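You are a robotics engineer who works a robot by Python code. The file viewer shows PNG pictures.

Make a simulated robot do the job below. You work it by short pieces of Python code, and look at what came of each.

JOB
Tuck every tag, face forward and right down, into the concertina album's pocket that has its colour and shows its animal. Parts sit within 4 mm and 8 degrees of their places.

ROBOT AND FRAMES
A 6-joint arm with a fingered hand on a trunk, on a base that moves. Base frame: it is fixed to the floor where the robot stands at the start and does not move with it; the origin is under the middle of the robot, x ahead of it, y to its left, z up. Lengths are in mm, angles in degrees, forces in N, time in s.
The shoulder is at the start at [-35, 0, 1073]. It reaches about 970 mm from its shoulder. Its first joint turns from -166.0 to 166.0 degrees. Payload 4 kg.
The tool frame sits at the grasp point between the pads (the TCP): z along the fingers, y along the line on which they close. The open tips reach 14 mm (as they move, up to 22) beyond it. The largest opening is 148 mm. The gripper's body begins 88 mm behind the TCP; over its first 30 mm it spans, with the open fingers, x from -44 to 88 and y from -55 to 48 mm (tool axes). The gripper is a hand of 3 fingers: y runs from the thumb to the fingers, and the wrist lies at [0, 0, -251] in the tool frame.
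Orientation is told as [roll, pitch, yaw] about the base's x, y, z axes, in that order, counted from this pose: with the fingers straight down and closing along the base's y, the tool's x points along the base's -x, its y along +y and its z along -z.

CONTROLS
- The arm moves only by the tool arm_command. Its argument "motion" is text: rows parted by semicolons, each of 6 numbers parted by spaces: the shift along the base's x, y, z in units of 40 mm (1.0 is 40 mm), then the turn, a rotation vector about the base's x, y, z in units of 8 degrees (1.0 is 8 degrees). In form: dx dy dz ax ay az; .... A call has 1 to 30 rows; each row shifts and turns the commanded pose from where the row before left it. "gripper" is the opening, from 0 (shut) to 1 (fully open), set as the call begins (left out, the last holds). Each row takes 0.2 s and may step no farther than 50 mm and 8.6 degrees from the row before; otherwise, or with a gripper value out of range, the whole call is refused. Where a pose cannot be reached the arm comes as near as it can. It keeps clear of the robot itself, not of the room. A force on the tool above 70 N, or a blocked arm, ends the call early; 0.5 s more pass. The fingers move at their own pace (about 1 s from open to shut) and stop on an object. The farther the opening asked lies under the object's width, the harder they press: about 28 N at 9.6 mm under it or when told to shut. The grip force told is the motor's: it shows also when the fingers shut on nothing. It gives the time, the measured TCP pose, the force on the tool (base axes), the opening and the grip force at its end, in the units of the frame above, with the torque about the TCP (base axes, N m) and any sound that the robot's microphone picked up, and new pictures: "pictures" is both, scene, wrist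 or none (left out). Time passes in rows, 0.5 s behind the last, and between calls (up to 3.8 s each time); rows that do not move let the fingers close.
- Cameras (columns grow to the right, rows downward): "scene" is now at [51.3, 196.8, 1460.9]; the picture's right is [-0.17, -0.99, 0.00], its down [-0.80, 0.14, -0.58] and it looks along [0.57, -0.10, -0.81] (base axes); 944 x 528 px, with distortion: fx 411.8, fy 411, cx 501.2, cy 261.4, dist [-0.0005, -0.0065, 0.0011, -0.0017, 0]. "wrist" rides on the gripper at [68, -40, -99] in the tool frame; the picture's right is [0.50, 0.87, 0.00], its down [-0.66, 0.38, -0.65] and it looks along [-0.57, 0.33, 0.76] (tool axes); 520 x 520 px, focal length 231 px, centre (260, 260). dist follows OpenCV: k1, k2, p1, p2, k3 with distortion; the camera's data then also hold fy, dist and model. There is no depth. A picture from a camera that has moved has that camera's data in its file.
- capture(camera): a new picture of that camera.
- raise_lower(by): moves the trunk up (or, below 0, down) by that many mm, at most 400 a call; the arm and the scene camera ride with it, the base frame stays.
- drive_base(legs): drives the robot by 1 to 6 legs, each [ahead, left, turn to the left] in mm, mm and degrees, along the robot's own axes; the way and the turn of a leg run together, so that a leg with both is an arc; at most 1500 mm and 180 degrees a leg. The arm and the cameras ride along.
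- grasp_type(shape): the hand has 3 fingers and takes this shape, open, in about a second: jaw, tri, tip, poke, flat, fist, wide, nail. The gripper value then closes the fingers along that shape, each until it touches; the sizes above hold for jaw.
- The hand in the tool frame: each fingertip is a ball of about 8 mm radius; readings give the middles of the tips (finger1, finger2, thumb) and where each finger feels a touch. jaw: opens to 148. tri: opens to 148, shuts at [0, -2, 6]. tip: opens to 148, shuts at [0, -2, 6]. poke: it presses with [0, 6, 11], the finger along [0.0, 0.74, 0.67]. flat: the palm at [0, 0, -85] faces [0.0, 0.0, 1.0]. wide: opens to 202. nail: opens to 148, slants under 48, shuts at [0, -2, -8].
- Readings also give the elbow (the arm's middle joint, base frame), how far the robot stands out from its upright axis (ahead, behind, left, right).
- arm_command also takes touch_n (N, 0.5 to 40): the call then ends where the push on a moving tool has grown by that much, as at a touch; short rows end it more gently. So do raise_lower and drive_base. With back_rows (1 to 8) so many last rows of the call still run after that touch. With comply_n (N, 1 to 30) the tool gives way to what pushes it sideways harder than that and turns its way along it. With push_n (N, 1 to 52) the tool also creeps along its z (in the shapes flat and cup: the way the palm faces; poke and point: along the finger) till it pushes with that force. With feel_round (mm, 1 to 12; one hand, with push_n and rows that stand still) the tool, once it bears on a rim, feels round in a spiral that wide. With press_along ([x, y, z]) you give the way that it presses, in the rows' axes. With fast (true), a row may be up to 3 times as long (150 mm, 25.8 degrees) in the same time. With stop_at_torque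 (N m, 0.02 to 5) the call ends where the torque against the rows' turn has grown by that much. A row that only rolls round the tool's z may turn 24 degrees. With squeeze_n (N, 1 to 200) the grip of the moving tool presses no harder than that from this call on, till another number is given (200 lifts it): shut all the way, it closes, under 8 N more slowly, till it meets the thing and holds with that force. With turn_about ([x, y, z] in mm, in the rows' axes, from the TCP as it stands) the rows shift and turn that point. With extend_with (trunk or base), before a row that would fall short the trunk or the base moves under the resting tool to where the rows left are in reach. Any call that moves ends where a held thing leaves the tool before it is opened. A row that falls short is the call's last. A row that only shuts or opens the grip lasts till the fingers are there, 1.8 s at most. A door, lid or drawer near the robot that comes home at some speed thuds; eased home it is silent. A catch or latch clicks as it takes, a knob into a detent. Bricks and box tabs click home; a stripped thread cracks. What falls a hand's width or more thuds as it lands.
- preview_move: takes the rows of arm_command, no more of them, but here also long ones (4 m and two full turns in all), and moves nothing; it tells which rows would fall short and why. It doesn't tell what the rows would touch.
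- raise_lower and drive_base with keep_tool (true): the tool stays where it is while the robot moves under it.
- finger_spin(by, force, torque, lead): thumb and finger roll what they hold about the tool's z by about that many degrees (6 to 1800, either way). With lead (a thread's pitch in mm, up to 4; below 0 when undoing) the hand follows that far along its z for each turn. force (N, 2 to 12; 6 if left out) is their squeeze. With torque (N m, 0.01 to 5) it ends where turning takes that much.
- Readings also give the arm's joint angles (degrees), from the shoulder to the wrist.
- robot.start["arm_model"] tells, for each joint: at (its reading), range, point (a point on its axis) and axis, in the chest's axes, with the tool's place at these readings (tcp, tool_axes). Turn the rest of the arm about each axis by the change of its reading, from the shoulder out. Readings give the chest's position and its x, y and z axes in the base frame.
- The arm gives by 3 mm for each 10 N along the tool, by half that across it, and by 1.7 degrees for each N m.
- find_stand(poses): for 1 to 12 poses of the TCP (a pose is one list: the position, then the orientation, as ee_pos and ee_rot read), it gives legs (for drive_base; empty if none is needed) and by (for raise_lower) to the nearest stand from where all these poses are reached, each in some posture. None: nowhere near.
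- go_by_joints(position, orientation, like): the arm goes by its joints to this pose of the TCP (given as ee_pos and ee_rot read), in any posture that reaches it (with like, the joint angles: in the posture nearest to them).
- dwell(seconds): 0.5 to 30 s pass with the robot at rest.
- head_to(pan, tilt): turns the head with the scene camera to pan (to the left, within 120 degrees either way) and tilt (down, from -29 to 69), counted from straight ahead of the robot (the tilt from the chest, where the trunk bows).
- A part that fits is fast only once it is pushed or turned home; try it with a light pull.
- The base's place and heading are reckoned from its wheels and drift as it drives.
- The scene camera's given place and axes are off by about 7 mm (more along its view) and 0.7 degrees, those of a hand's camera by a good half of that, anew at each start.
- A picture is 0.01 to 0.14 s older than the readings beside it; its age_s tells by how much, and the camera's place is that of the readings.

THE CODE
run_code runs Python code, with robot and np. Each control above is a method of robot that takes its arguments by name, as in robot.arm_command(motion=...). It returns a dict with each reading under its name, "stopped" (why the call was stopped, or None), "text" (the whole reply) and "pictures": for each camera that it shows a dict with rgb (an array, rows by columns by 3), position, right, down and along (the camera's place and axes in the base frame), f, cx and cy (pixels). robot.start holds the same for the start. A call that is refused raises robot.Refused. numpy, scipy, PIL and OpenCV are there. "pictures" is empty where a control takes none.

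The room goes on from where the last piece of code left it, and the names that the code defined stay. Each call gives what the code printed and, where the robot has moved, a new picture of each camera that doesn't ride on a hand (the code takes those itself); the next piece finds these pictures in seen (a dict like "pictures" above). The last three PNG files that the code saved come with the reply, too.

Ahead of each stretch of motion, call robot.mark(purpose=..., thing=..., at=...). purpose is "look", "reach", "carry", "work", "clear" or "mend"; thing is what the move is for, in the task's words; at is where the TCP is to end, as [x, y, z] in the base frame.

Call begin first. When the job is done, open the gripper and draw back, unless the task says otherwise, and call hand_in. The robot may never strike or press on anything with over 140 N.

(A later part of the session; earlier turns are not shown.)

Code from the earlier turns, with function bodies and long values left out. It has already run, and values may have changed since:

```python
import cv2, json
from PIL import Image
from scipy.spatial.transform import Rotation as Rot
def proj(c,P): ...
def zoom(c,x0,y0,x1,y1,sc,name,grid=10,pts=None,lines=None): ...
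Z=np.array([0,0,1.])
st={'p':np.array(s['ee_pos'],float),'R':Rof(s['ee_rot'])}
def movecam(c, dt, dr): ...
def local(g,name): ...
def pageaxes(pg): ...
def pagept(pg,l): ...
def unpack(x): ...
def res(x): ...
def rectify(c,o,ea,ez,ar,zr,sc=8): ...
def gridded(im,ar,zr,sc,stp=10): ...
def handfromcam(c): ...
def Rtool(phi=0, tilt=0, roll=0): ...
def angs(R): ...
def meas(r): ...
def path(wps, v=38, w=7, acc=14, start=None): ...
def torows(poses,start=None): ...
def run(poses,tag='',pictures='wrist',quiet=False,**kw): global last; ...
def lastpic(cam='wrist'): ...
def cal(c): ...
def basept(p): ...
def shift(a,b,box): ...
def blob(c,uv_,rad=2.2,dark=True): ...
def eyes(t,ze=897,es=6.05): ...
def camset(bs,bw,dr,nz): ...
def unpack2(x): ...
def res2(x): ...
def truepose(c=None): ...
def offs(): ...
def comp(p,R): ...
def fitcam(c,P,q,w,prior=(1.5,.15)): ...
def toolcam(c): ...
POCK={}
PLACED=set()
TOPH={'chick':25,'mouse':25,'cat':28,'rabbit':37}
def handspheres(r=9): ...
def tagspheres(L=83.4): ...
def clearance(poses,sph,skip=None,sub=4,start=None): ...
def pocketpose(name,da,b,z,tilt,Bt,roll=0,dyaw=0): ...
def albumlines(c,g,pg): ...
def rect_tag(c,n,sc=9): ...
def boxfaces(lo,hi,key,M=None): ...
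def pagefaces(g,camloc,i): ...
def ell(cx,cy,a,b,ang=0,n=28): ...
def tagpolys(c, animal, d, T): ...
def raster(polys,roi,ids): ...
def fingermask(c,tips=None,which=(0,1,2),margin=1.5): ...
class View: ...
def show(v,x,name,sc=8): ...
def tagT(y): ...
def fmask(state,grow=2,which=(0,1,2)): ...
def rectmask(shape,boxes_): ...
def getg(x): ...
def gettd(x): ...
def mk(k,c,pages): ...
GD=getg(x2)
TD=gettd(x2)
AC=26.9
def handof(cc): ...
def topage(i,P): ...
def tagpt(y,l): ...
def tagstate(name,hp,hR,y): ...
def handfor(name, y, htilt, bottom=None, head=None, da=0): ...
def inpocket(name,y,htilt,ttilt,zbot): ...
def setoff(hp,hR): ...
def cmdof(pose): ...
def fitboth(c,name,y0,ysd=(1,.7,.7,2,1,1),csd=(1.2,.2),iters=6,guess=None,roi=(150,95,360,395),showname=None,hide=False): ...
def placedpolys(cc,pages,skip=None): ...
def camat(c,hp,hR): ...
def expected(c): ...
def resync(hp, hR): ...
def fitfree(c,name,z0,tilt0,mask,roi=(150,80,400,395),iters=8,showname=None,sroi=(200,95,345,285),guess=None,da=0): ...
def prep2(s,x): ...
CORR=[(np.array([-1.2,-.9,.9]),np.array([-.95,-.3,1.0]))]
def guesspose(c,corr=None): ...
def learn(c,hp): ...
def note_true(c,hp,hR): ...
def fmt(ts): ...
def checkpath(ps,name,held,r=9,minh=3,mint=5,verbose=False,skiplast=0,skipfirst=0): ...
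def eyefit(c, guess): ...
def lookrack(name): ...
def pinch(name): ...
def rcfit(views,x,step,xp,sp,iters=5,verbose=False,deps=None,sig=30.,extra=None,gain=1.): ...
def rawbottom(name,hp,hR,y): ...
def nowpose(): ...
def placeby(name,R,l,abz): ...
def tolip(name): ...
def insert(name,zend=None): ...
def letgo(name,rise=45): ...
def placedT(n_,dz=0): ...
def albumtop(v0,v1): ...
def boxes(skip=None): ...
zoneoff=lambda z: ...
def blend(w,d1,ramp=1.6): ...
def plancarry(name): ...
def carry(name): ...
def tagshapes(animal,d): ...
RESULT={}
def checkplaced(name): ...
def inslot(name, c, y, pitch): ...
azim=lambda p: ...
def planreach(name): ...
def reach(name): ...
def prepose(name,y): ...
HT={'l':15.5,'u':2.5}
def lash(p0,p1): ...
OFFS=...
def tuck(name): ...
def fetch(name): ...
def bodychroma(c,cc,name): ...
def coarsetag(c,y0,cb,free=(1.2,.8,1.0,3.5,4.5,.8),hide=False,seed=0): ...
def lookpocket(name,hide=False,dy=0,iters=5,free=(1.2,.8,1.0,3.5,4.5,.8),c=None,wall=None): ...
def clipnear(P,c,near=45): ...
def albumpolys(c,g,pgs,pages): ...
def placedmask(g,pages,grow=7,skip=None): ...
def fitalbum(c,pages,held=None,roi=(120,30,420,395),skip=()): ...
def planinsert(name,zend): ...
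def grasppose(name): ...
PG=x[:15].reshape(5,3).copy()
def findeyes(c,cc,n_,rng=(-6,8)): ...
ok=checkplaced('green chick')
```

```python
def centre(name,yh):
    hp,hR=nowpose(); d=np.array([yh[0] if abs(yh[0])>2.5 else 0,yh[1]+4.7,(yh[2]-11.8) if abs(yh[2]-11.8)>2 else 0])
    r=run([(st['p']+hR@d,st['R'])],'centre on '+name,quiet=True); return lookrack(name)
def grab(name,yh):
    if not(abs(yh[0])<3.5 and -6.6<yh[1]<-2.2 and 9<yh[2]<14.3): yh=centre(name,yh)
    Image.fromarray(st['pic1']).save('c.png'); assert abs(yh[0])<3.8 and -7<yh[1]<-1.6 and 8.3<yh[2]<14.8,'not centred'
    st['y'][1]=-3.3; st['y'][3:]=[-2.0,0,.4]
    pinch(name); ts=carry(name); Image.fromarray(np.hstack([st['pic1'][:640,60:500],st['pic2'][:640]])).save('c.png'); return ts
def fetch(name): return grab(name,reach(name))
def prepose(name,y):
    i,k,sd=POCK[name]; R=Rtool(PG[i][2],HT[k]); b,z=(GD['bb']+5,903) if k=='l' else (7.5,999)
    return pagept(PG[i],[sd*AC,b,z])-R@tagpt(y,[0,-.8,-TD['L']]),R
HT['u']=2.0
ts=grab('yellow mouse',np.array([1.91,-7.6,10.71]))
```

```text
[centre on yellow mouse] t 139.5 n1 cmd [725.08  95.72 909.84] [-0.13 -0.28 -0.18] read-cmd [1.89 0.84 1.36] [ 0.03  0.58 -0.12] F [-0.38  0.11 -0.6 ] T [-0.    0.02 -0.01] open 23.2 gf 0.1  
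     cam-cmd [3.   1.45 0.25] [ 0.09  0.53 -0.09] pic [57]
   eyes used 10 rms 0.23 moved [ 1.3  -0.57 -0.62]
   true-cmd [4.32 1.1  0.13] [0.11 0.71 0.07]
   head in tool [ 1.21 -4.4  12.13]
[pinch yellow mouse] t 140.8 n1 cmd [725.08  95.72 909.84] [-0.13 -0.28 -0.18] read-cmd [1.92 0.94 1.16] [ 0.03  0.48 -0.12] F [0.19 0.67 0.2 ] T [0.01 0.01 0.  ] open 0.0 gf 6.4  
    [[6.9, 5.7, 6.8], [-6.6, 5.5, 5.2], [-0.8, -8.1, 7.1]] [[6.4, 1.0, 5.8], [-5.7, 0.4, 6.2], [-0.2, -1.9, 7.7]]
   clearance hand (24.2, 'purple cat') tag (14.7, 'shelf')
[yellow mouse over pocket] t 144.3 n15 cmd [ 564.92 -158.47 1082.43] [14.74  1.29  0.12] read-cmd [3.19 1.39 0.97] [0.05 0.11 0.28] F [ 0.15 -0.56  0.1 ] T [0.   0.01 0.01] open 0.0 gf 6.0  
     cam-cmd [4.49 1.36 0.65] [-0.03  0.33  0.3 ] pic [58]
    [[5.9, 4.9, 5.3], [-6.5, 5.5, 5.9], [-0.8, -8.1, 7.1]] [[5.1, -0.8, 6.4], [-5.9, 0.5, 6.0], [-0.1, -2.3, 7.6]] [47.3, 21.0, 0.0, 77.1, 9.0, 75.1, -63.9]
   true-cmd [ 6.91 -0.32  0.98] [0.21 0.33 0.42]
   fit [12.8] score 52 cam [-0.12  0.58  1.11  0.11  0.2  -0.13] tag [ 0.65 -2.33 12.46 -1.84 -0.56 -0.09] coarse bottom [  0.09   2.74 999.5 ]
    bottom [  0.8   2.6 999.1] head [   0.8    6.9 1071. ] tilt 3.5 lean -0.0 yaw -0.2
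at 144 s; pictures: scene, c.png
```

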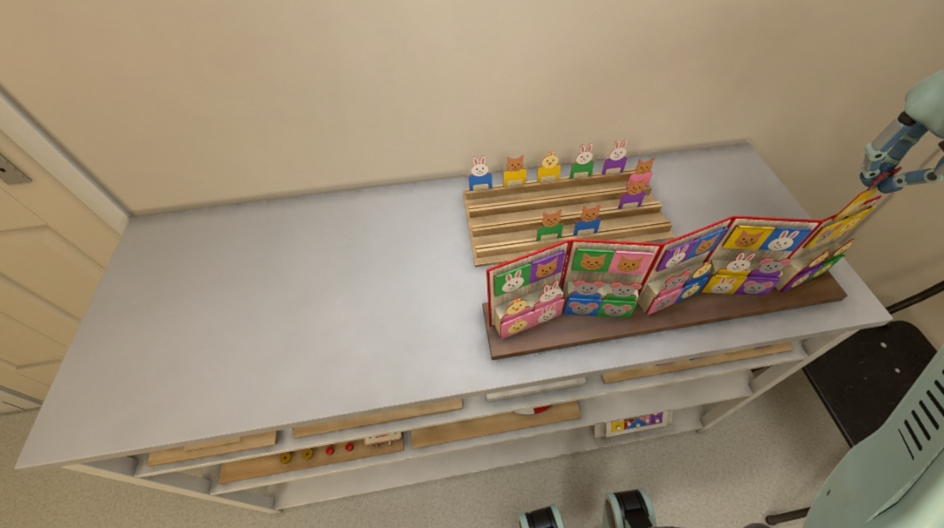

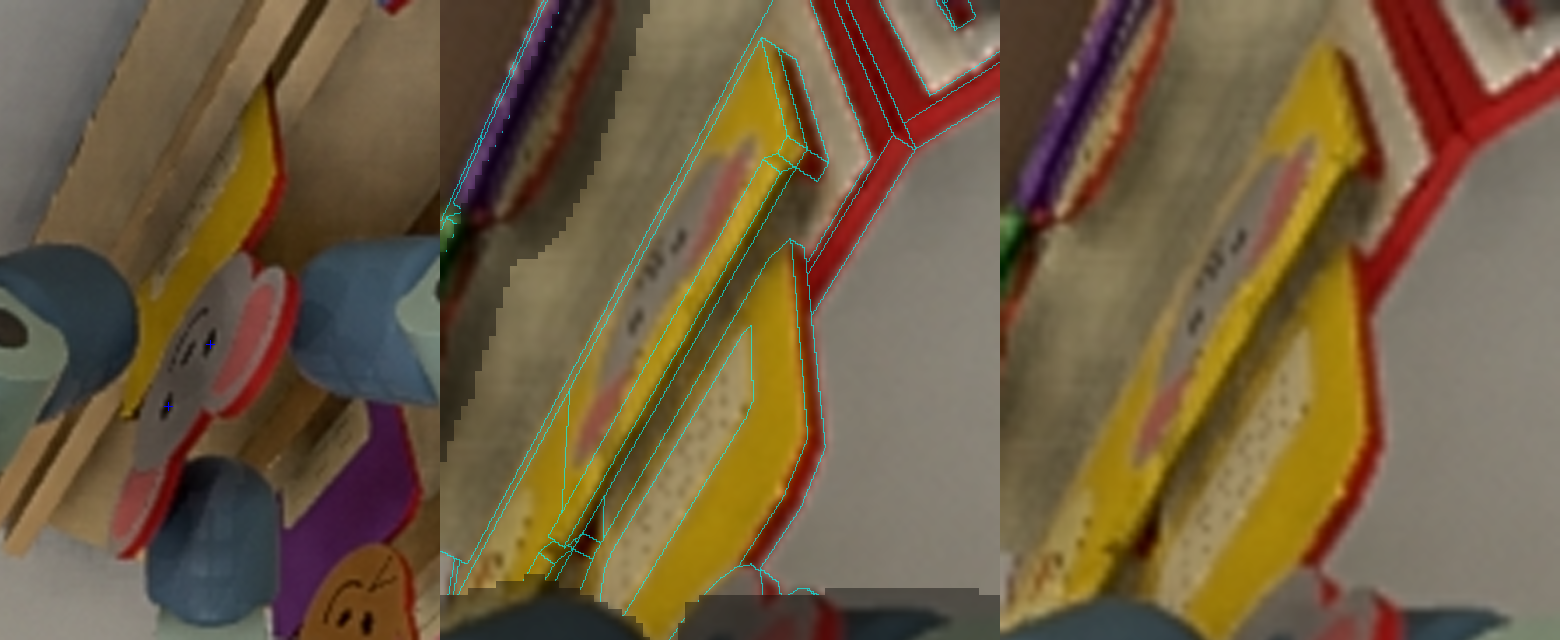

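```python
def planupper(name,zend):
    i,k,sd=POCK[name]; ts=st['ts']; hp,hR=nowpose(); o,e,n=pageaxes(PG[i]); L=TD['L']; R=hR; l=[0,-.8,-L]; z0=ts['bottom'][2]; b0=ts['bottom'][1]
    if abs(ts['lean'])>.7: R=Rot.from_rotvec(n*ts['lean']*np.sign(np.cross(n,e)[2])*.85,degrees=True).as_matrix()@R
    if abs(ts['yaw'])>.8: R=Rot.from_rotvec(Z*ts['yaw']*.8,degrees=True).as_matrix()@R
    if ts['tilt']<3: R=Rot.from_rotvec(e*(3.2-ts['tilt']),degrees=True).as_matrix()@R
    t2=tagstate(name,hp,R,st['y']); lean=np.radians(t2['lean'])
    P=lambda zb,bh:placeby(name,R,[0,-.8,0],(np.tan(lean)*L*(1 if zb>975 else .4),bh,zb+L))
    w=[placeby(name,R,l,(0,1.2,min(z0-1.5,997.5))),placeby(name,R,l,(0,-.6,994)),placeby(name,R,l,(0,-.8,989))]
    bh=tagstate(name,*w[-1],st['y'])['head'][1]
    w+=[P(980,min(bh,3.4)),P(968,2.3),P(zend,1.9)]
    cl=clearance(w,handspheres(8),name,start=(hp,hR)); co=clearance(w[-1:],handspheres(14.5),name,start=w[-1]); print('   clearance',min(cl),co,'end',angs(w[-1][1])); assert min(cl)[0]>1.5 and co[0][0]>1
    return w
name='yellow mouse'; w=planupper(name,948)
ps=path([cmdof(q) for q in w],v=5,w=2,acc=4); ps+=[(ps[-1][0]-[0,0,d],ps[-1][1]) for d in (1.5,3,4.5,6,7.5,9)]
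assert robot.preview_move(motion=torows(ps))['text'].startswith('every row')
robot.mark(purpose='carry',thing=name+' tag',at=basept(w[-1][0]))
r=run(ps,name+' in pocket',touch_n=6.0); print(len(ps))
c=lastpic(); a,R_=guesspose(c); print(fmt(tagstate(name,a,R_,st['y'])))
zoom(c,190,110,340,290,6,'a.png',grid=0)
```

```text
clearance (14.3, 'page4') [(14.7, 'page4')] end [14.94  1.63  0.54]
[yellow mouse in pocket] t 148.3 n18 cmd [ 569.61 -156.42 1022.49] [14.74  1.29  0.12] read-cmd [1.69 1.03 3.51] [0.05 0.41 0.18] F [0.72 1.04 1.5 ] T [-0.02 -0.01  0.02] open 0.0 gf 5.8 STOP stopped in row 18: the force on the tool changed by as much as was asked; the commanded pose now lies on the row's line, as far along as the tool got
     cam-cmd [1.54 1.09 3.82] [0.01 0.27 0.24] pic [59]
     fingertips: [[5.9, 4.9, 5.3], [-6.5, 5.5, 5.9], [-0.8, -8.1, 7.1]]
     touch: [[5.0, 1.2, 5.7], [-6.2, 0.7, 5.8], [0.5, -2.3, 7.5]]
     joint angles: [46.1, 23.1, 0.0, 83.2, 9.3, 66.8, -64.0]
     robot x, y, heading: [124.7, 263.2, 16.3]
     chest position: [66.4, 245.6, 1077.0]
     stopped in row 18: the force on the tool changed by as much as was asked; the commanded pose now lies on the row's line, as far along as the tool got
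18
bottom [ -0.6   0.4 942.4] head [  -0.9    4.7 1014.3] tilt 3.4 lean -0.2 yaw 0.0
at 148 s; pictures: scene, a.png
```

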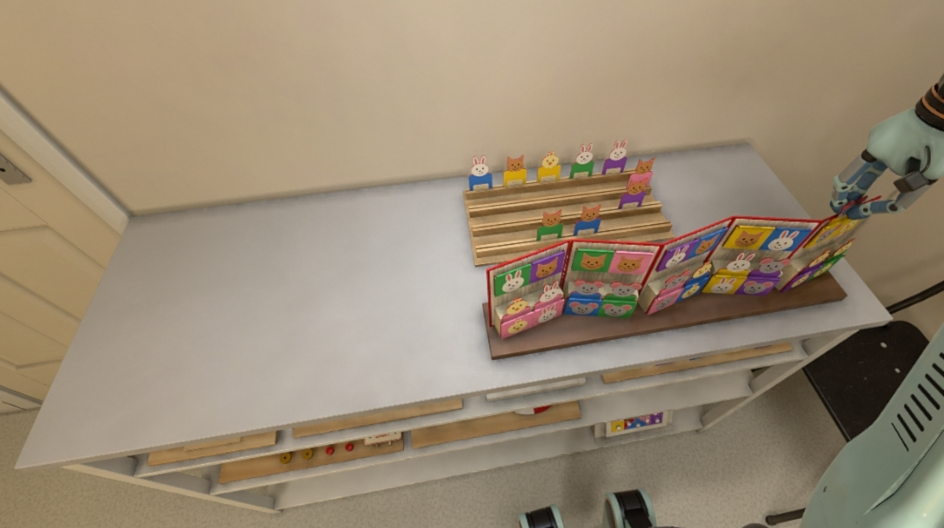

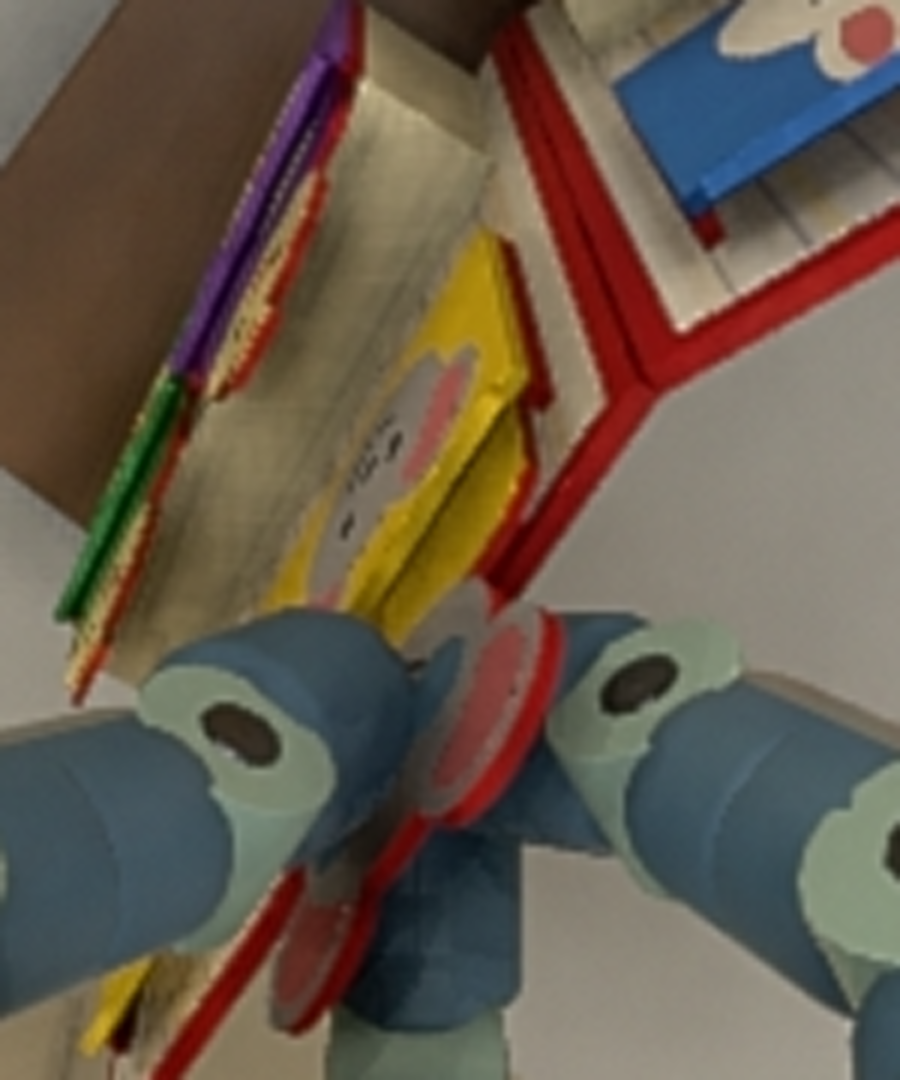

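```python
c=lastpic(); cc,er=fitalbum(c,[3,4],held=1,roi=(150,60,380,395)); hp,hR=handof(cc); learn(c,hp); print(er,fmt(tagstate(name,hp,hR,st['y'])))
st['dp']=np.array([4.5,-.3,1.0]); resync(hp,hR)
def letgo(name,rise=None):
    k=POCK[name][1]; rise=rise or (45 if k=='l' else TOPH[name.split()[1]]+16)
    hp,hR=nowpose(); o,e,n=pageaxes(PG[POCK[name][0]]); w=[(hp+[0,0,16]+n*.5,hR),(hp+[0,0,rise]+n*1,hR)]
    robot.mark(purpose='clear',thing=name+' tag',at=basept(w[-1][0]))
    r=run([(st['p'],st['R'])]+path([cmdof(q) for q in w],v=18,acc=9),'up from '+name,gripper=0.1 if k=='l' else .17,quiet=True); PLACED.add(name)
    st['pic3']=zoom(lastpic(),190,95,330,250,4,None,grid=0); return r
letgo(name); ok=checkplaced(name); Image.fromarray(st['pic3']).save('t.png'); print(ok)
```

```text
[14.6] bottom [ -0.8  -1.  942.5] head [  -0.8    3.5 1014.3] tilt 3.6 lean -0.1 yaw -0.1
[up from yellow mouse] t 150.8 n5 cmd [ 569.28 -156.28 1066.82] [14.64  1.4   0.07] read-cmd [-0.44 -0.07 -0.42] [0.15 0.3  0.23] F [0.43 0.4  0.2 ] T [-0.02 -0.03 -0.01] open 24.7 gf 0.1  
     cam-cmd [ 0.9  -0.22 -1.13] [0.06 0.18 0.39] pic [60]
   true-cmd [ 3.37 -1.73 -0.66] [0.17 0.24 0.41]
   placed yellow mouse [13.2] 30.71 [array([  -4.44,    2.  , 1010.72]), array([   8. ,    2. , 1010.1])]
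False
at 151 s; pictures: scene, t.png
```

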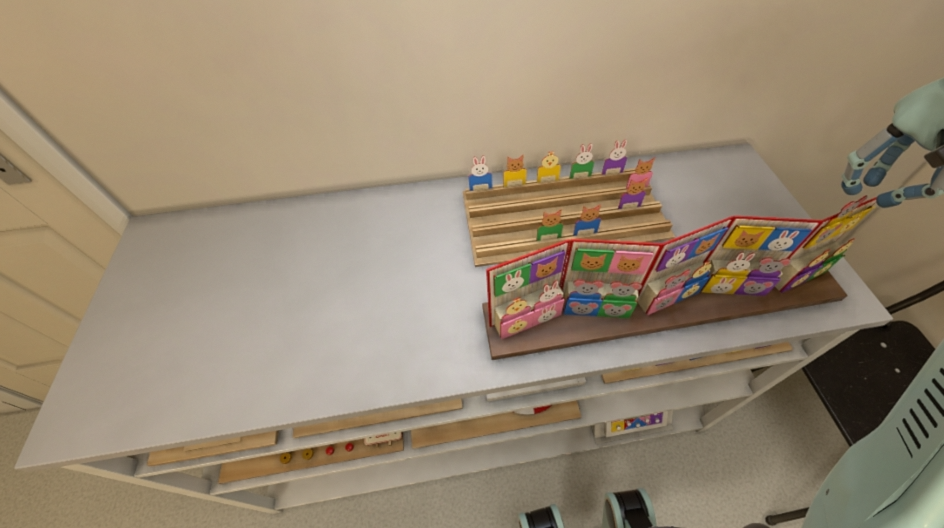

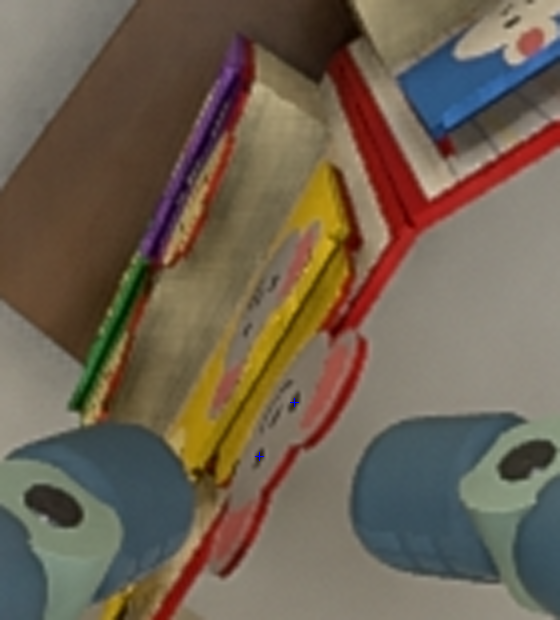

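```python
OFFS['rack']=[np.array([2.3,1.6,-1.5])]; OFFS['pocket']=[np.array([4.,-1.,-.3])]
def prepose(name,y):
    i,k,sd=POCK[name]; R=Rtool(PG[i][2],HT[k]); b,z=(GD['bb']+5,903) if k=='l' else (8.0,1000)
    return pagept(PG[i],[sd*AC,b,z])-R@tagpt(y,[0,-.8,-TD['L']]),R
def tuckU(name):
    w=planupper(name,944.5); ps=path([cmdof(q) for q in w],v=5,w=2,acc=4)
    tx=robot.preview_move(motion=torows(ps))['text']; assert tx.startswith('every row is in reach'),tx
    robot.mark(purpose='carry',thing=name+' tag',at=basept(w[-1][0]))
    r=run(ps,name+' in pocket',touch_n=4.0,quiet=True); c=lastpic(); i=POCK[name][0]
    cc,er=fitalbum(c,[j for j in (i-1,i,i+1) if 0<=j<5],held=1,roi=(150,60,380,395)); hp,hR=handof(cc); learn(c,hp); ts=tagstate(name,hp,hR,st['y']); print('   ',er,fmt(ts))
    if r['stopped']: resync(hp,hR)
    else: note_true(c,hp,hR); setoff(hp,hR)
    pic=zoom(c,190,115,330,270,4,None,grid=0); Image.fromarray(pic).save('t.png')
    assert ts['head'][2]<1022 and abs(ts['head'][0])<3.5 and -.5<ts['head'][1]<5.5,'slot'
    letgo(name); checkplaced(name); Image.fromarray(np.hstack([pic,st['pic3']])).save('t.png')
    E=RESULT[name]; assert len(E)==2 and 1007<np.mean(E,0)[2]<1023,'depth'
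ts=fetch('purple cat')
```

```text
clearance hand (12.3, 'yellow mouse') tag None
[at purple cat] t 154.1 n14 cmd [779.71  60.48 911.1 ] [-0.01 -0.13 -0.46] read-cmd [ 2.32 -1.24 -1.  ] [0.21 0.23 0.26] F [-0.07  0.85 -0.6 ] T [0.02 0.   0.  ] open 24.7 gf 0.0  
     cam-cmd [ 0.51 -0.65 -1.05] [0.08 0.24 0.15] pic [61]
   eyes used 4 rms 0.24 moved [ 2.19 -0.21 -1.07]
   true-cmd [ 3.75 -0.96 -2.1 ] [-0.02  0.26  0.15]
   head in tool [ 2.62 -6.18 11.18]
[pinch purple cat] t 155.3 n1 cmd [779.71  60.48 911.1 ] [-0.01 -0.13 -0.46] read-cmd [ 2.44 -1.17 -0.7 ] [0.21 0.23 0.26] F [0.04 0.51 0.3 ] T [ 0.    0.   -0.01] open 2.3 gf 6.0  
    [[6.4, 3.9, 6.0], [-7.0, 4.5, 5.9], [0.5, -9.9, 6.4]] [[2.6, 1.6, 5.3], [-3.8, 1.0, 5.3], [0.3, -4.1, 6.0]]
   clearance hand (21.4, 'pink cat') tag (13.8, 'shelf')
[purple cat over pocket] t 158.8 n15 cmd [ 571.87  288.13 1083.75] [14.55  1.71 -0.08] read-cmd [ 2.39  1.08 -0.85] [0.24 0.19 0.38] F [0.43 0.4  0.5 ] T [-0.01  0.   -0.02] open 2.3 gf 6.0  
     cam-cmd [2.19 0.54 0.42] [0.02 0.21 0.44] pic [62]
    [[5.9, 4.1, 5.0], [-6.3, 4.0, 6.0], [0.5, -9.9, 6.4]] [None, None, [0.0, -3.7, 5.6]] [-10.5, -3.1, 0.0, 107.6, -1.4, 64.1, -3.6]
   true-cmd [ 2.81 -0.31  0.66] [0.11 0.27 0.45]
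   fit [12.7] score 40 cam [-1.77 -1.05 -1.34 -0.02  0.1  -0.03] tag [ 2.14 -3.65 11.37 -0.69 -0.01  0.76] coarse bottom [  -0.38   10.86 1001.  ]
    bottom [  -1.   11. 1001.] head [  -0.6   14.3 1073. ] tilt 2.7 lean 0.4 yaw 0.6
at 159 s; pictures: scene, c.png
```

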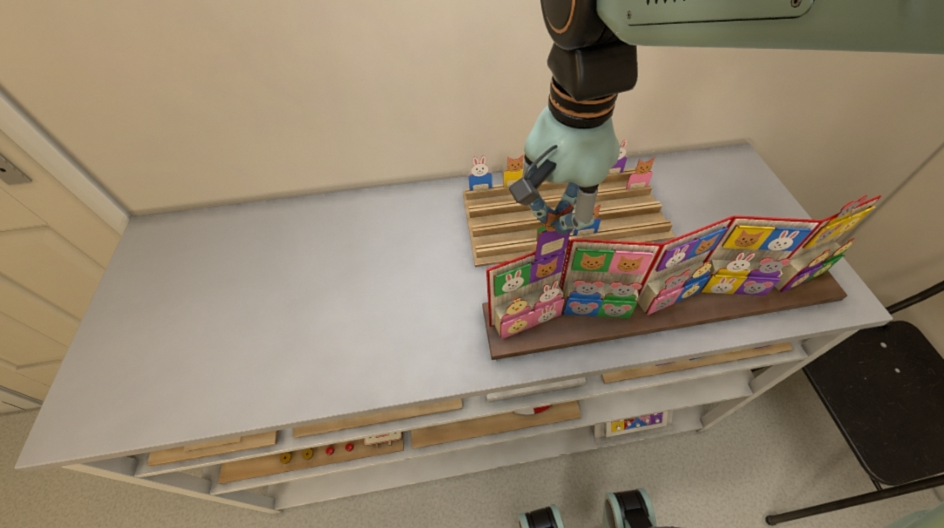

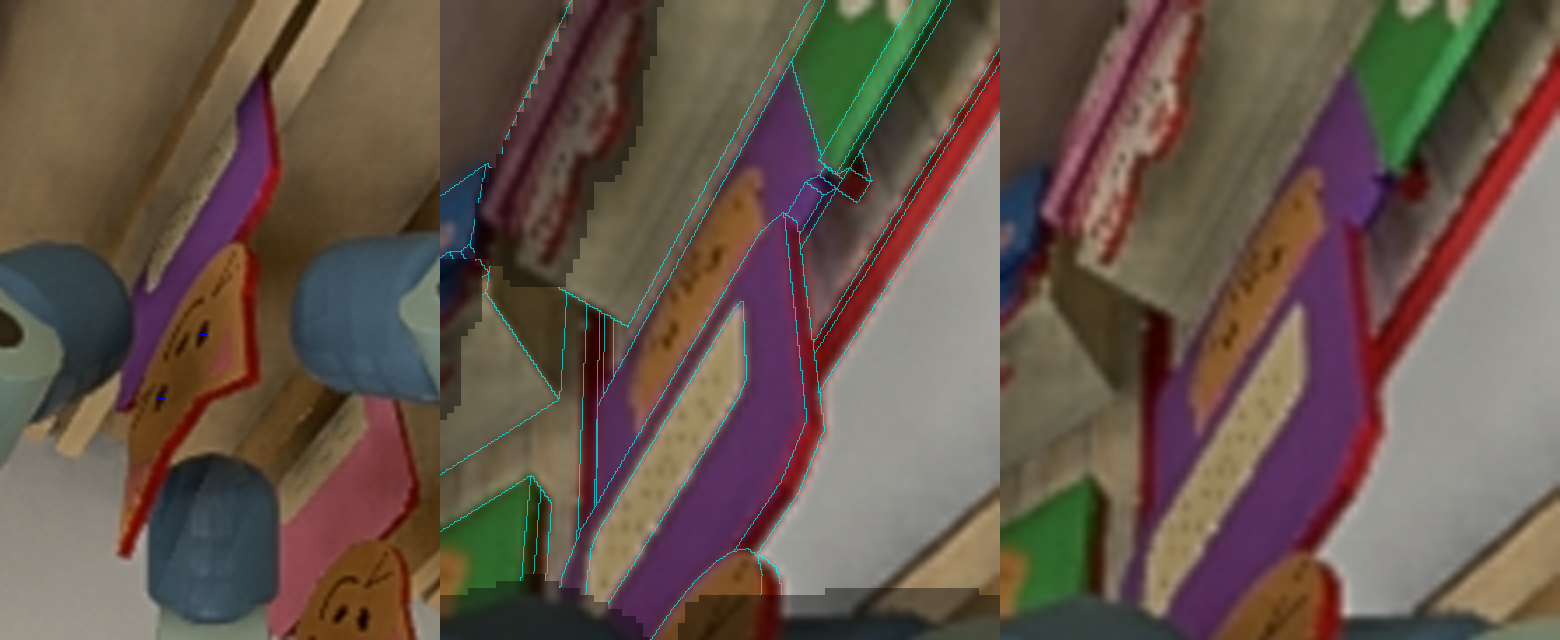

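```python
tuckU('purple cat'); ts=fetch('green cat')
```

```text
clearance (10.0, 'page0') [(10.6, 'page0')] end [14.66  2.49  0.37]
[purple cat in pocket] t 161.9 n14 cmd [ 584.04  290.5  1027.31] [14.55  2.21 -0.08] read-cmd [ 1.07  0.6  -0.11] [0.04 0.19 0.18] F [-1.31 -0.56  0.9 ] T [-0.04  0.01  0.03] open 2.3 gf 5.8  
     cam-cmd [1.76 0.48 0.21] [0.01 0.15 0.1 ] pic [63]
    [30.9] bottom [ -0.1  -1.6 945.5] head [   0.6    1.9 1017.4] tilt 2.8 lean 0.6 yaw 0.5
   true-cmd [ 2.94 -0.67  1.55] [ 0.26 -0.12  0.64]
[up from purple cat] t 164.2 n5 cmd [ 583.07  290.25 1071.31] [14.55  2.21 -0.08] read-cmd [ 0.33 -0.74 -0.11] [0.04 0.29 0.18] F [-0.71  1.14 -0.1 ] T [ 0.02  0.01 -0.01] open 25.6 gf 0.0  
     cam-cmd [-0.01  0.64  1.23] [0.11 0.11 0.21] pic [64]
   true-cmd [ 1.86 -1.12  0.43] [ 0.03 -0.    0.52]
   placed purple cat [24.4] 28.7 [array([  -3.59,    2.  , 1011.69]), array([   9.31,    2.  , 1011.73])]
   clearance hand (16.4, 'purple cat') tag None
[at green cat] t 166.7 n10 cmd [726.27 241.76 911.4 ] [ 0.13  0.13 -0.5 ] read-cmd [ 0.31 -0.38 -2.6 ] [ 0.48  0.37 -0.  ] F [ 0.29 -0.08 -0.4 ] T [-0.03  0.03  0.01] open 25.6 gf 0.0  
     cam-cmd [ 0.43  0.62 -2.47] [ 0.33  0.26 -0.05] pic [65]
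   eyes used 8 rms 0.11 moved [-0.16 -0.02  0.51]
   true-cmd [ 0.79  0.57 -2.04] [0.41 0.4  0.04]
   head in tool [-0.13 -2.57 11.54]
[pinch green cat] t 168.0 n1 cmd [726.27 241.76 911.4 ] [ 0.13  0.13 -0.5 ] read-cmd [ 0.24 -0.25 -2.6 ] [ 0.38  0.37 -0.  ] F [-0.7  0.1  0.6] T [-0.01  0.01  0.04] open 0.7 gf 5.9  
    [[6.2, 5.7, 5.8], [-8.7, 5.7, 5.5], [0.0, -9.6, 7.6]] [[5.0, -0.4, 5.7], [-7.7, 0.2, 5.0], [-0.1, -3.7, 6.7]]
   clearance hand (24.4, 'blue cat') tag (14.5, 'shelf')
[green cat over pocket] t 171.0 n13 cmd [ 572.47  222.85 1083.63] [-13.9    1.62  -0.14] read-cmd [ 1.94  0.47 -1.53] [ 0.31  0.28 -0.06] F [ 0.51 -0.04 -0.4 ] T [0.02 0.03 0.01] open 0.6 gf 6.7  
     cam-cmd [ 2.56  1.55 -0.8 ] [ 0.18  0.38 -0.01] pic [66]
    [[6.2, 5.6, 4.8], [-7.2, 4.5, 4.8], [-0.9, -8.2, 6.4]] [[3.1, 2.2, 5.4], [-4.7, 2.1, 4.4], [0.5, -2.8, 5.4]] [-1.2, -4.1, 0.0, 108.8, -1.0, 63.8, 15.5]
   true-cmd [2.36 0.08 0.19] [0.2  0.43 0.14]
   fit [12.4] score 43 cam [-2.17  0.12 -1.27  0.11  0.11  0.06] tag [-0.05 -2.63 11.25 -3.32  2.44 -0.08] coarse bottom [  -2.65    6.65 1000.66]
    bottom [  -3.6    6.8 1000.9] head [  -0.6   13.5 1072.6] tilt 5.4 lean 2.4 yaw -0.0
at 171 s; pictures: scene, t.png, c.png
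```

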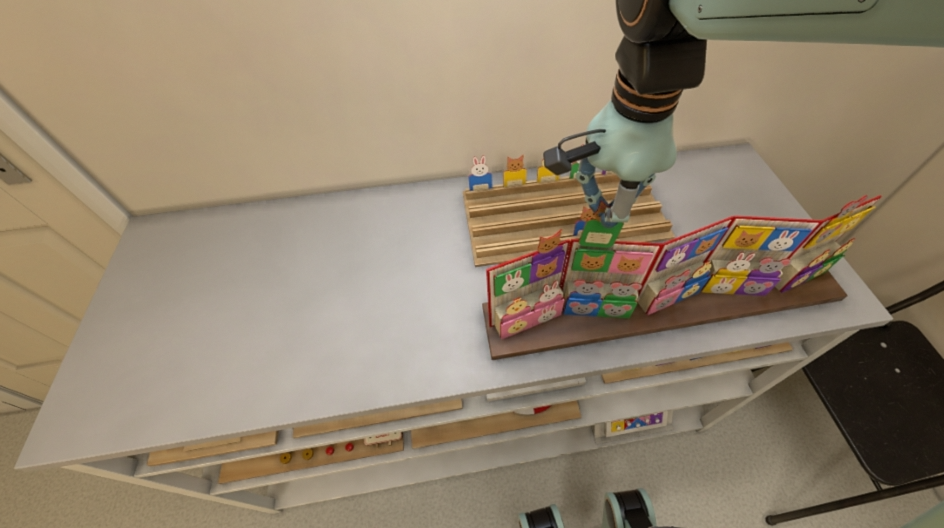

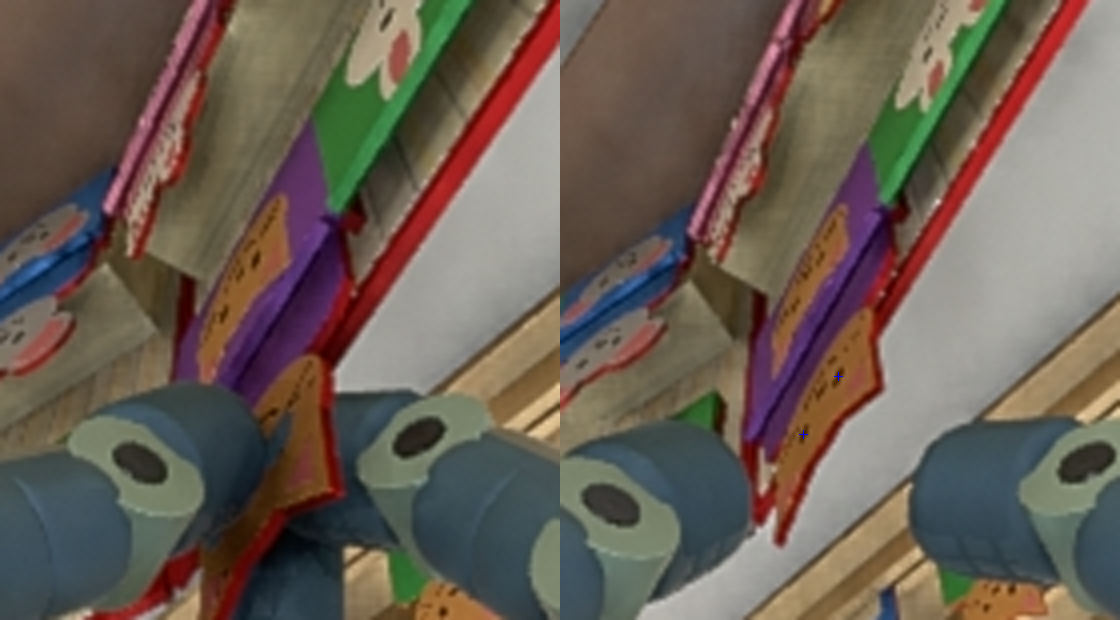

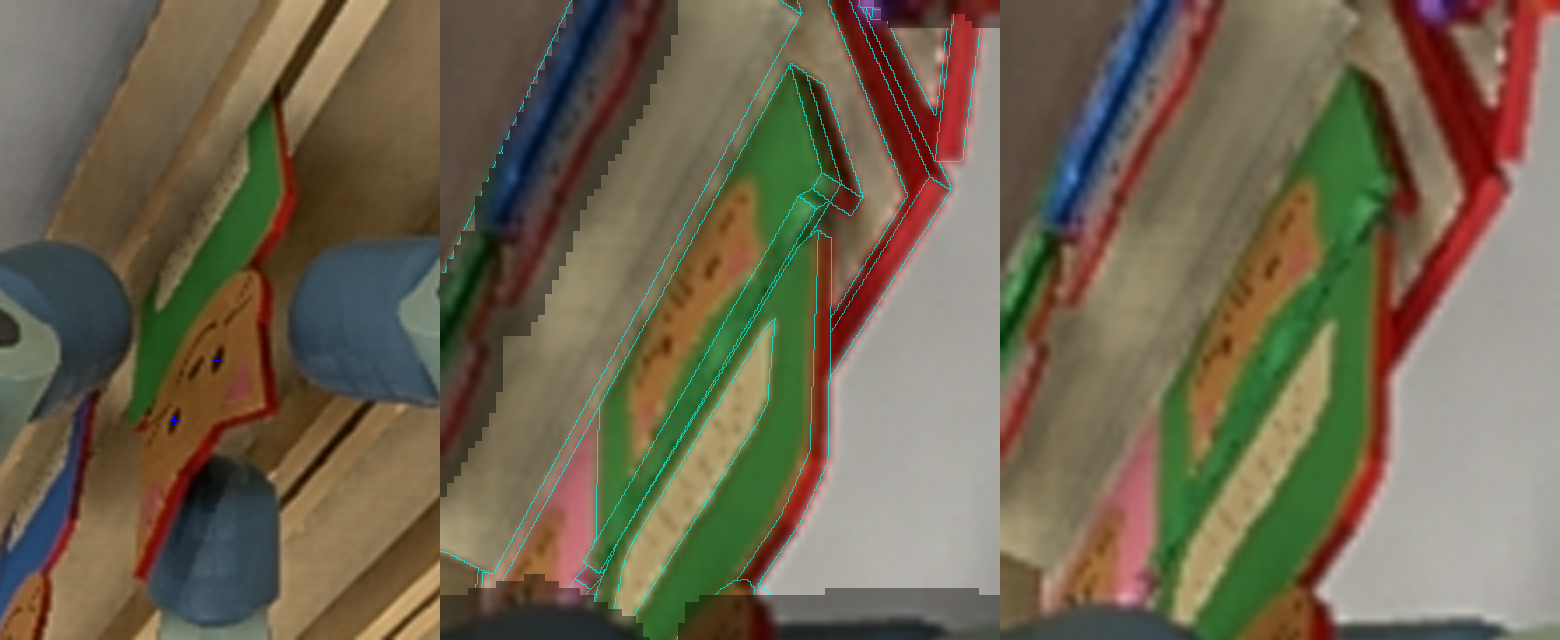

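```python
def fitalbum(c,pages,held=None,roi=(120,30,420,395),skip=()):
    g=camat(c,*guesspose(c,np.mean(CORR[-2:],axis=0))); M=~(fmask('shut')|fmask('open')) if held is None else ~fmask('shut')
    if held is not None:
        mm=np.zeros((520,520),np.uint8); cv2.fillPoly(mm,[np.array([(240,215),(266,168),(282,168),(286,215)])],1); M&=mm==0
    M&=~placedmask(g,pages,9)
    fn=lambda x:albumpolys(movecam(g,x[:3],x[3:6]),GD,PG,pages); stp=np.array([.5,.5,.5,.12,.12,.12]); sp=np.r_[[1.1]*3,[.15]*3]
    v=View(c,roi,fn,M,band=4); cand=[]
    for d in ((0,0),(1.5,0),(-1.5,0),(0,1.5),(0,-1.5)):
        x=np.r_[d,0,0,0,0.]; v.prep(x); r=v.Iv-v.model(x); cand.append((np.log(1+(r**2).sum(1)/900).mean(),x))
    x=min(cand,key=lambda t_:t_[0])[1]
    x,_,_=rcfit([v],x,stp*2.2,np.zeros(6),sp,iters=3)
    x,_,er=rcfit([View(c,roi,fn,M)],x,stp,np.zeros(6),sp,iters=4); cc=movecam(g,x[:3],x[3:6]); c['fitcam']={k:v for k,v in cc.items() if k in('position','right','down','along','f','cx','cy')}
    return cc,er
del CORR[-3:-1]
tuckU('green cat'); ts=fetch('pink cat')
```

```text
clearance (9.5, 'page1') [(9.8, 'page1')] end [-13.63   2.06  -2.04]
[green cat in pocket] t 174.0 n13 cmd [ 583.7   219.77 1027.56] [-13.83   1.63  -2.18] read-cmd [ 0.67  0.59 -0.16] [0.31 0.57 0.18] F [-0.74 -0.41  0.1 ] T [0.01 0.02 0.01] open 0.5 gf 6.0  
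     cam-cmd [ 1.69  2.01 -0.12] [-0.    0.47  0.04] pic [67]
    [12.0] bottom [ -0.9  -4.6 944.2] head [  -0.5    2.2 1015.9] tilt 5.4 lean 0.4 yaw 0.0
   true-cmd [ 2.17  0.82 -0.45] [0.13 0.5  0.11]
[up from green cat] t 176.3 n5 cmd [ 582.73  220.   1071.56] [-13.83   1.63  -2.18] read-cmd [ 0.75 -0.94  1.84] [0.21 0.57 0.18] F [-0.38  0.11 -0.3 ] T [-0.01 -0.01 -0.04] open 24.6 gf 0.1  
     cam-cmd [ 1.19 -0.45  0.06] [0.11 0.57 0.19] pic [68]
   true-cmd [ 1.31 -0.45  1.7 ] [0.15 0.73 0.41]
   placed green cat [10.9] 25.66 [array([  -3.54,    2.  , 1010.8 ]), array([   8.99,    2.  , 1010.65])]
   clearance hand (15.9, 'purple rabbit') tag None
[at pink cat] t 179.6 n14 cmd [831.37  25.83 911.48] [ 0.   -0.81 -0.23] read-cmd [ 0.76 -0.1   0.02] [-0.1   0.31  0.43] F [0.78 0.19 0.1 ] T [-0.03 -0.    0.  ] open 24.6 gf 0.1  
     cam-cmd [ 0.58 -1.24  0.5 ] [0.03 0.33 0.22] pic [69]
   eyes used 4 rms 0.14 moved [1.58 0.88 0.18]
   true-cmd [2.55 0.55 0.39] [-0.14  0.47  0.33]
   head in tool [-0.19 -4.89 14.1 ]
[pinch pink cat] t 180.9 n1 cmd [831.37  25.83 911.48] [ 0.   -0.81 -0.23] read-cmd [ 0.88 -0.03  0.22] [-0.1   0.41  0.43] F [-0.17 -0.58  0.4 ] T [ 0.02 -0.06  0.01] open 0.6 gf 5.8  
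    [[6.9, 5.3, 6.4], [-6.5, 5.0, 6.0], [-0.5, -8.6, 6.6]] [[3.9, 0.4, 6.3], [-4.3, 1.3, 5.6], [0.3, -3.6, 6.6]]
   clearance hand (20.7, 'purple rabbit') tag (17.1, 'shelf')
[pink cat over pocket] t 184.5 n16 cmd [ 560.18  170.36 1086.19] [-13.34   1.62  -0.44] read-cmd [ 1.75  2.54 -0.59] [0.25 0.18 0.04] F [-0.54 -0.78  0.1 ] T [-0.02 -0.    0.01] open 0.2 gf 5.9  
     cam-cmd [2.29 0.73 0.45] [0.22 0.21 0.  ] pic [70]
    [[6.9, 5.3, 6.4], [-4.6, 3.8, 6.5], [-0.5, -8.6, 6.6]] [None, [-2.7, 0.9, 6.3], [-0.2, -3.3, 6.1]] [7.3, -5.6, 0.0, 110.1, 0.7, 64.1, 5.8]
   true-cmd [2.54 0.63 1.05] [0.36 0.27 0.05]
   fit [9.8] score 59 cam [-1.22  0.36 -0.48  0.02  0.14 -0.05] tag [ 0.22 -3.01 14.44 -0.61  1.89 -0.16] coarse bottom [  -2.38   10.1  1000.59]
    bottom [  -3.1   10.4 1000.8] head [  -1.2   13.5 1072.8] tilt 2.5 lean 1.5 yaw -0.7
at 185 s; pictures: scene, t.png, c.png
```

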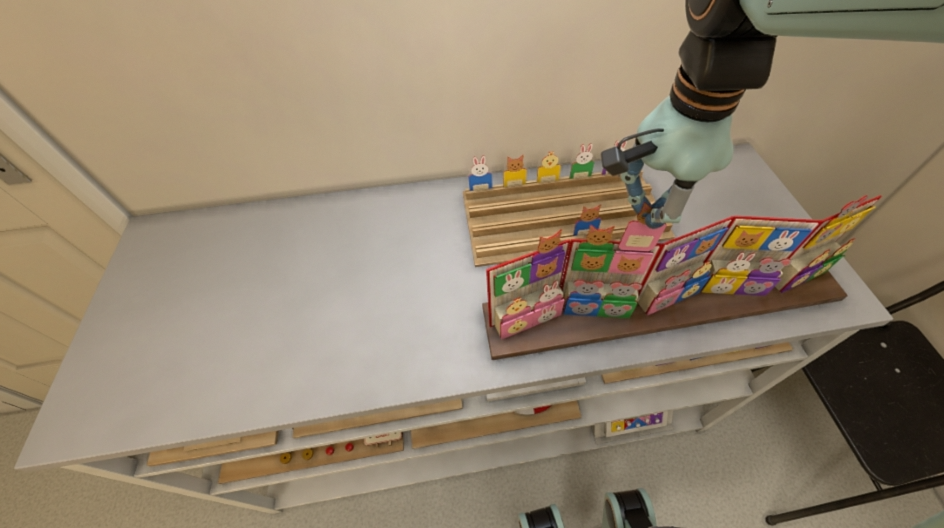

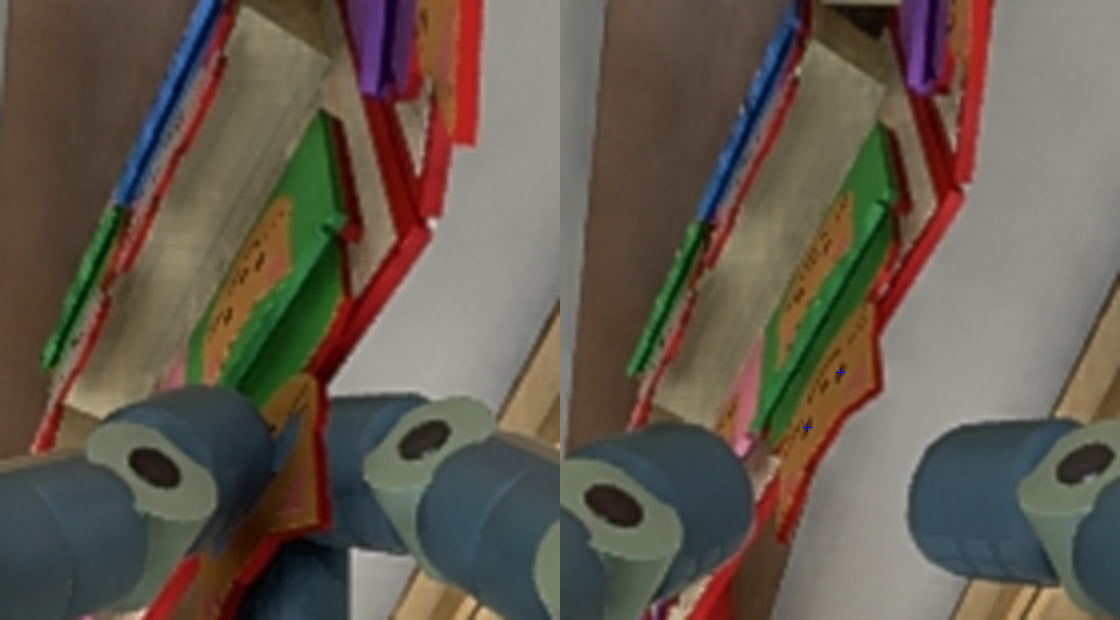

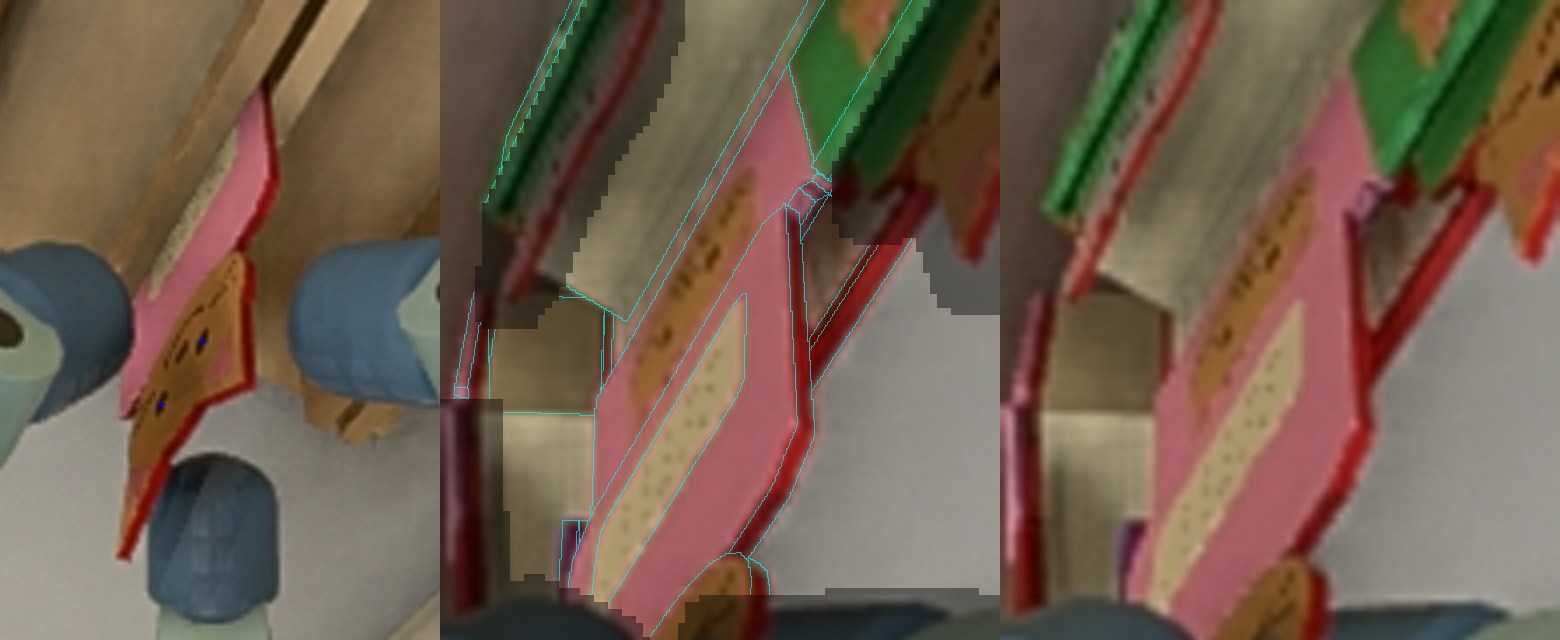

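```python
tuckU('pink cat'); ts=fetch('blue cat')
```

```text
clearance (8.6, 'green cat') [(8.1, 'green cat')] end [-12.94   2.57  -1.67]
[pink cat in pocket] t 187.7 n14 cmd [ 571.07  166.74 1029.96] [-13.3    2.3   -1.72] read-cmd [ 0.83  1.02 -0.66] [ 0.15 -0.11  0.22] F [-0.85  0.66 -0.3 ] T [-0.01  0.01  0.  ] open 0.2 gf 5.8  
     cam-cmd [ 2.46  1.66 -0.75] [0.15 0.04 0.31] pic [71]
    [12.7] bottom [ -0.5  -2.1 943.1] head [   0.     1.7 1015. ] tilt 3.0 lean 0.4 yaw -0.5
   true-cmd [ 2.74  0.6  -0.44] [0.15 0.1  0.26]
[up from pink cat] t 189.9 n5 cmd [ 570.1   166.98 1073.96] [-13.3    2.3   -1.72] read-cmd [ 0.93  1.04 -0.06] [0.26 0.09 0.32] F [-0.12 -0.07  0.1 ] T [-0.02  0.01 -0.03] open 24.7 gf 0.0  
     cam-cmd [1.8  1.73 0.39] [0.15 0.19 0.21] pic [72]
   true-cmd [1.89 0.99 0.35] [0.25 0.19 0.32]
   placed pink cat [11.9] 35.26 [array([  -3.45,    2.  , 1011.27]), array([   9.43,    2.  , 1011.61])]
   clearance hand (18.1, 'pink cat') tag None
[at blue cat] t 192.4 n10 cmd [727.02 169.94 910.85] [-0.1  -0.26 -0.26] read-cmd [1.73 0.28 2.55] [-0.1   0.16  0.06] F [-0.3  0.4  0.3] T [-0.03 -0.02  0.  ] open 24.7 gf 0.0  
     cam-cmd [2.75 2.35 3.4 ] [-0.02  0.26  0.22] pic [73]
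   eyes used 6 rms 0.07 moved [ 0.62 -0.51  0.26]
   true-cmd [3.16 1.12 3.21] [0.03 0.26 0.24]
   head in tool [-1.07 -5.49 16.26]
[centre on blue cat] t 192.9 n1 cmd [726.22 169.94 906.4 ] [-0.1  -0.26 -0.26] read-cmd [1.44 0.49 2.4 ] [-0.1   0.16  0.06] F [-0.95 -0.77  0.4 ] T [-0.01  0.01  0.03] open 24.7 gf 0.1  
     cam-cmd [1.38 1.85 1.78] [-0.04  0.24  0.19] pic [74]
   eyes used 6 rms 0.27 moved [ 0.27  0.06 -0.34]
   true-cmd [2.04 1.5  1.77] [-0.01  0.29  0.2 ]
   head in tool [-1.44 -3.59 10.36]
[pinch blue cat] t 194.2 n1 cmd [726.22 169.94 906.4 ] [-0.1  -0.26 -0.26] read-cmd [1.63 0.43 2.9 ] [-0.1   0.16  0.06] F [ 1.07  0.11 -1.  ] T [ 0.01 -0.04  0.03] open 2.1 gf 6.4  
    [[5.7, 4.5, 5.7], [-7.0, 5.9, 5.9], [0.8, -10.1, 4.6]] [[4.4, 0.8, 5.5], [-5.0, 0.9, 5.9], [-0.3, -4.1, 6.1]]
   clearance hand (66.0, 'page2') tag (13.4, 'shelf')
[blue cat over pocket] t 197.5 n14 cmd [ 574.6    40.81 1082.01] [14.58  1.67 -0.12] read-cmd [0.16 2.34 1.79] [-0.09  0.03  0.32] F [ 0.03  0.1  -0.1 ] T [ 0.02 -0.01  0.03] open 1.5 gf 5.8  
     cam-cmd [1.35 2.95 0.85] [-0.17  0.1   0.3 ] pic [75]
    [[5.6, 4.8, 5.2], [-5.6, 3.6, 5.9], [-0.1, -9.0, 5.7]] [None, None, [-0.1, -3.6, 5.5]] [26.7, 2.5, 0.0, 101.7, 6.2, 66.0, -43.2]
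   true-cmd [2.04 1.39 0.38] [-0.11  0.16  0.3 ]
   fit [13.5] score 41 cam [-0.22 -0.32  1.77 -0.03  0.08 -0.01] tag [-1.4  -3.46 11.07 -0.96  0.85  0.15] coarse bottom [ -1.94   8.95 999.65]
    bottom [ -2.7   9.9 999.4] head [  -1.4   13.4 1071.3] tilt 2.8 lean 1.0 yaw 0.2
at 198 s; pictures: scene, t.png, c.png
```

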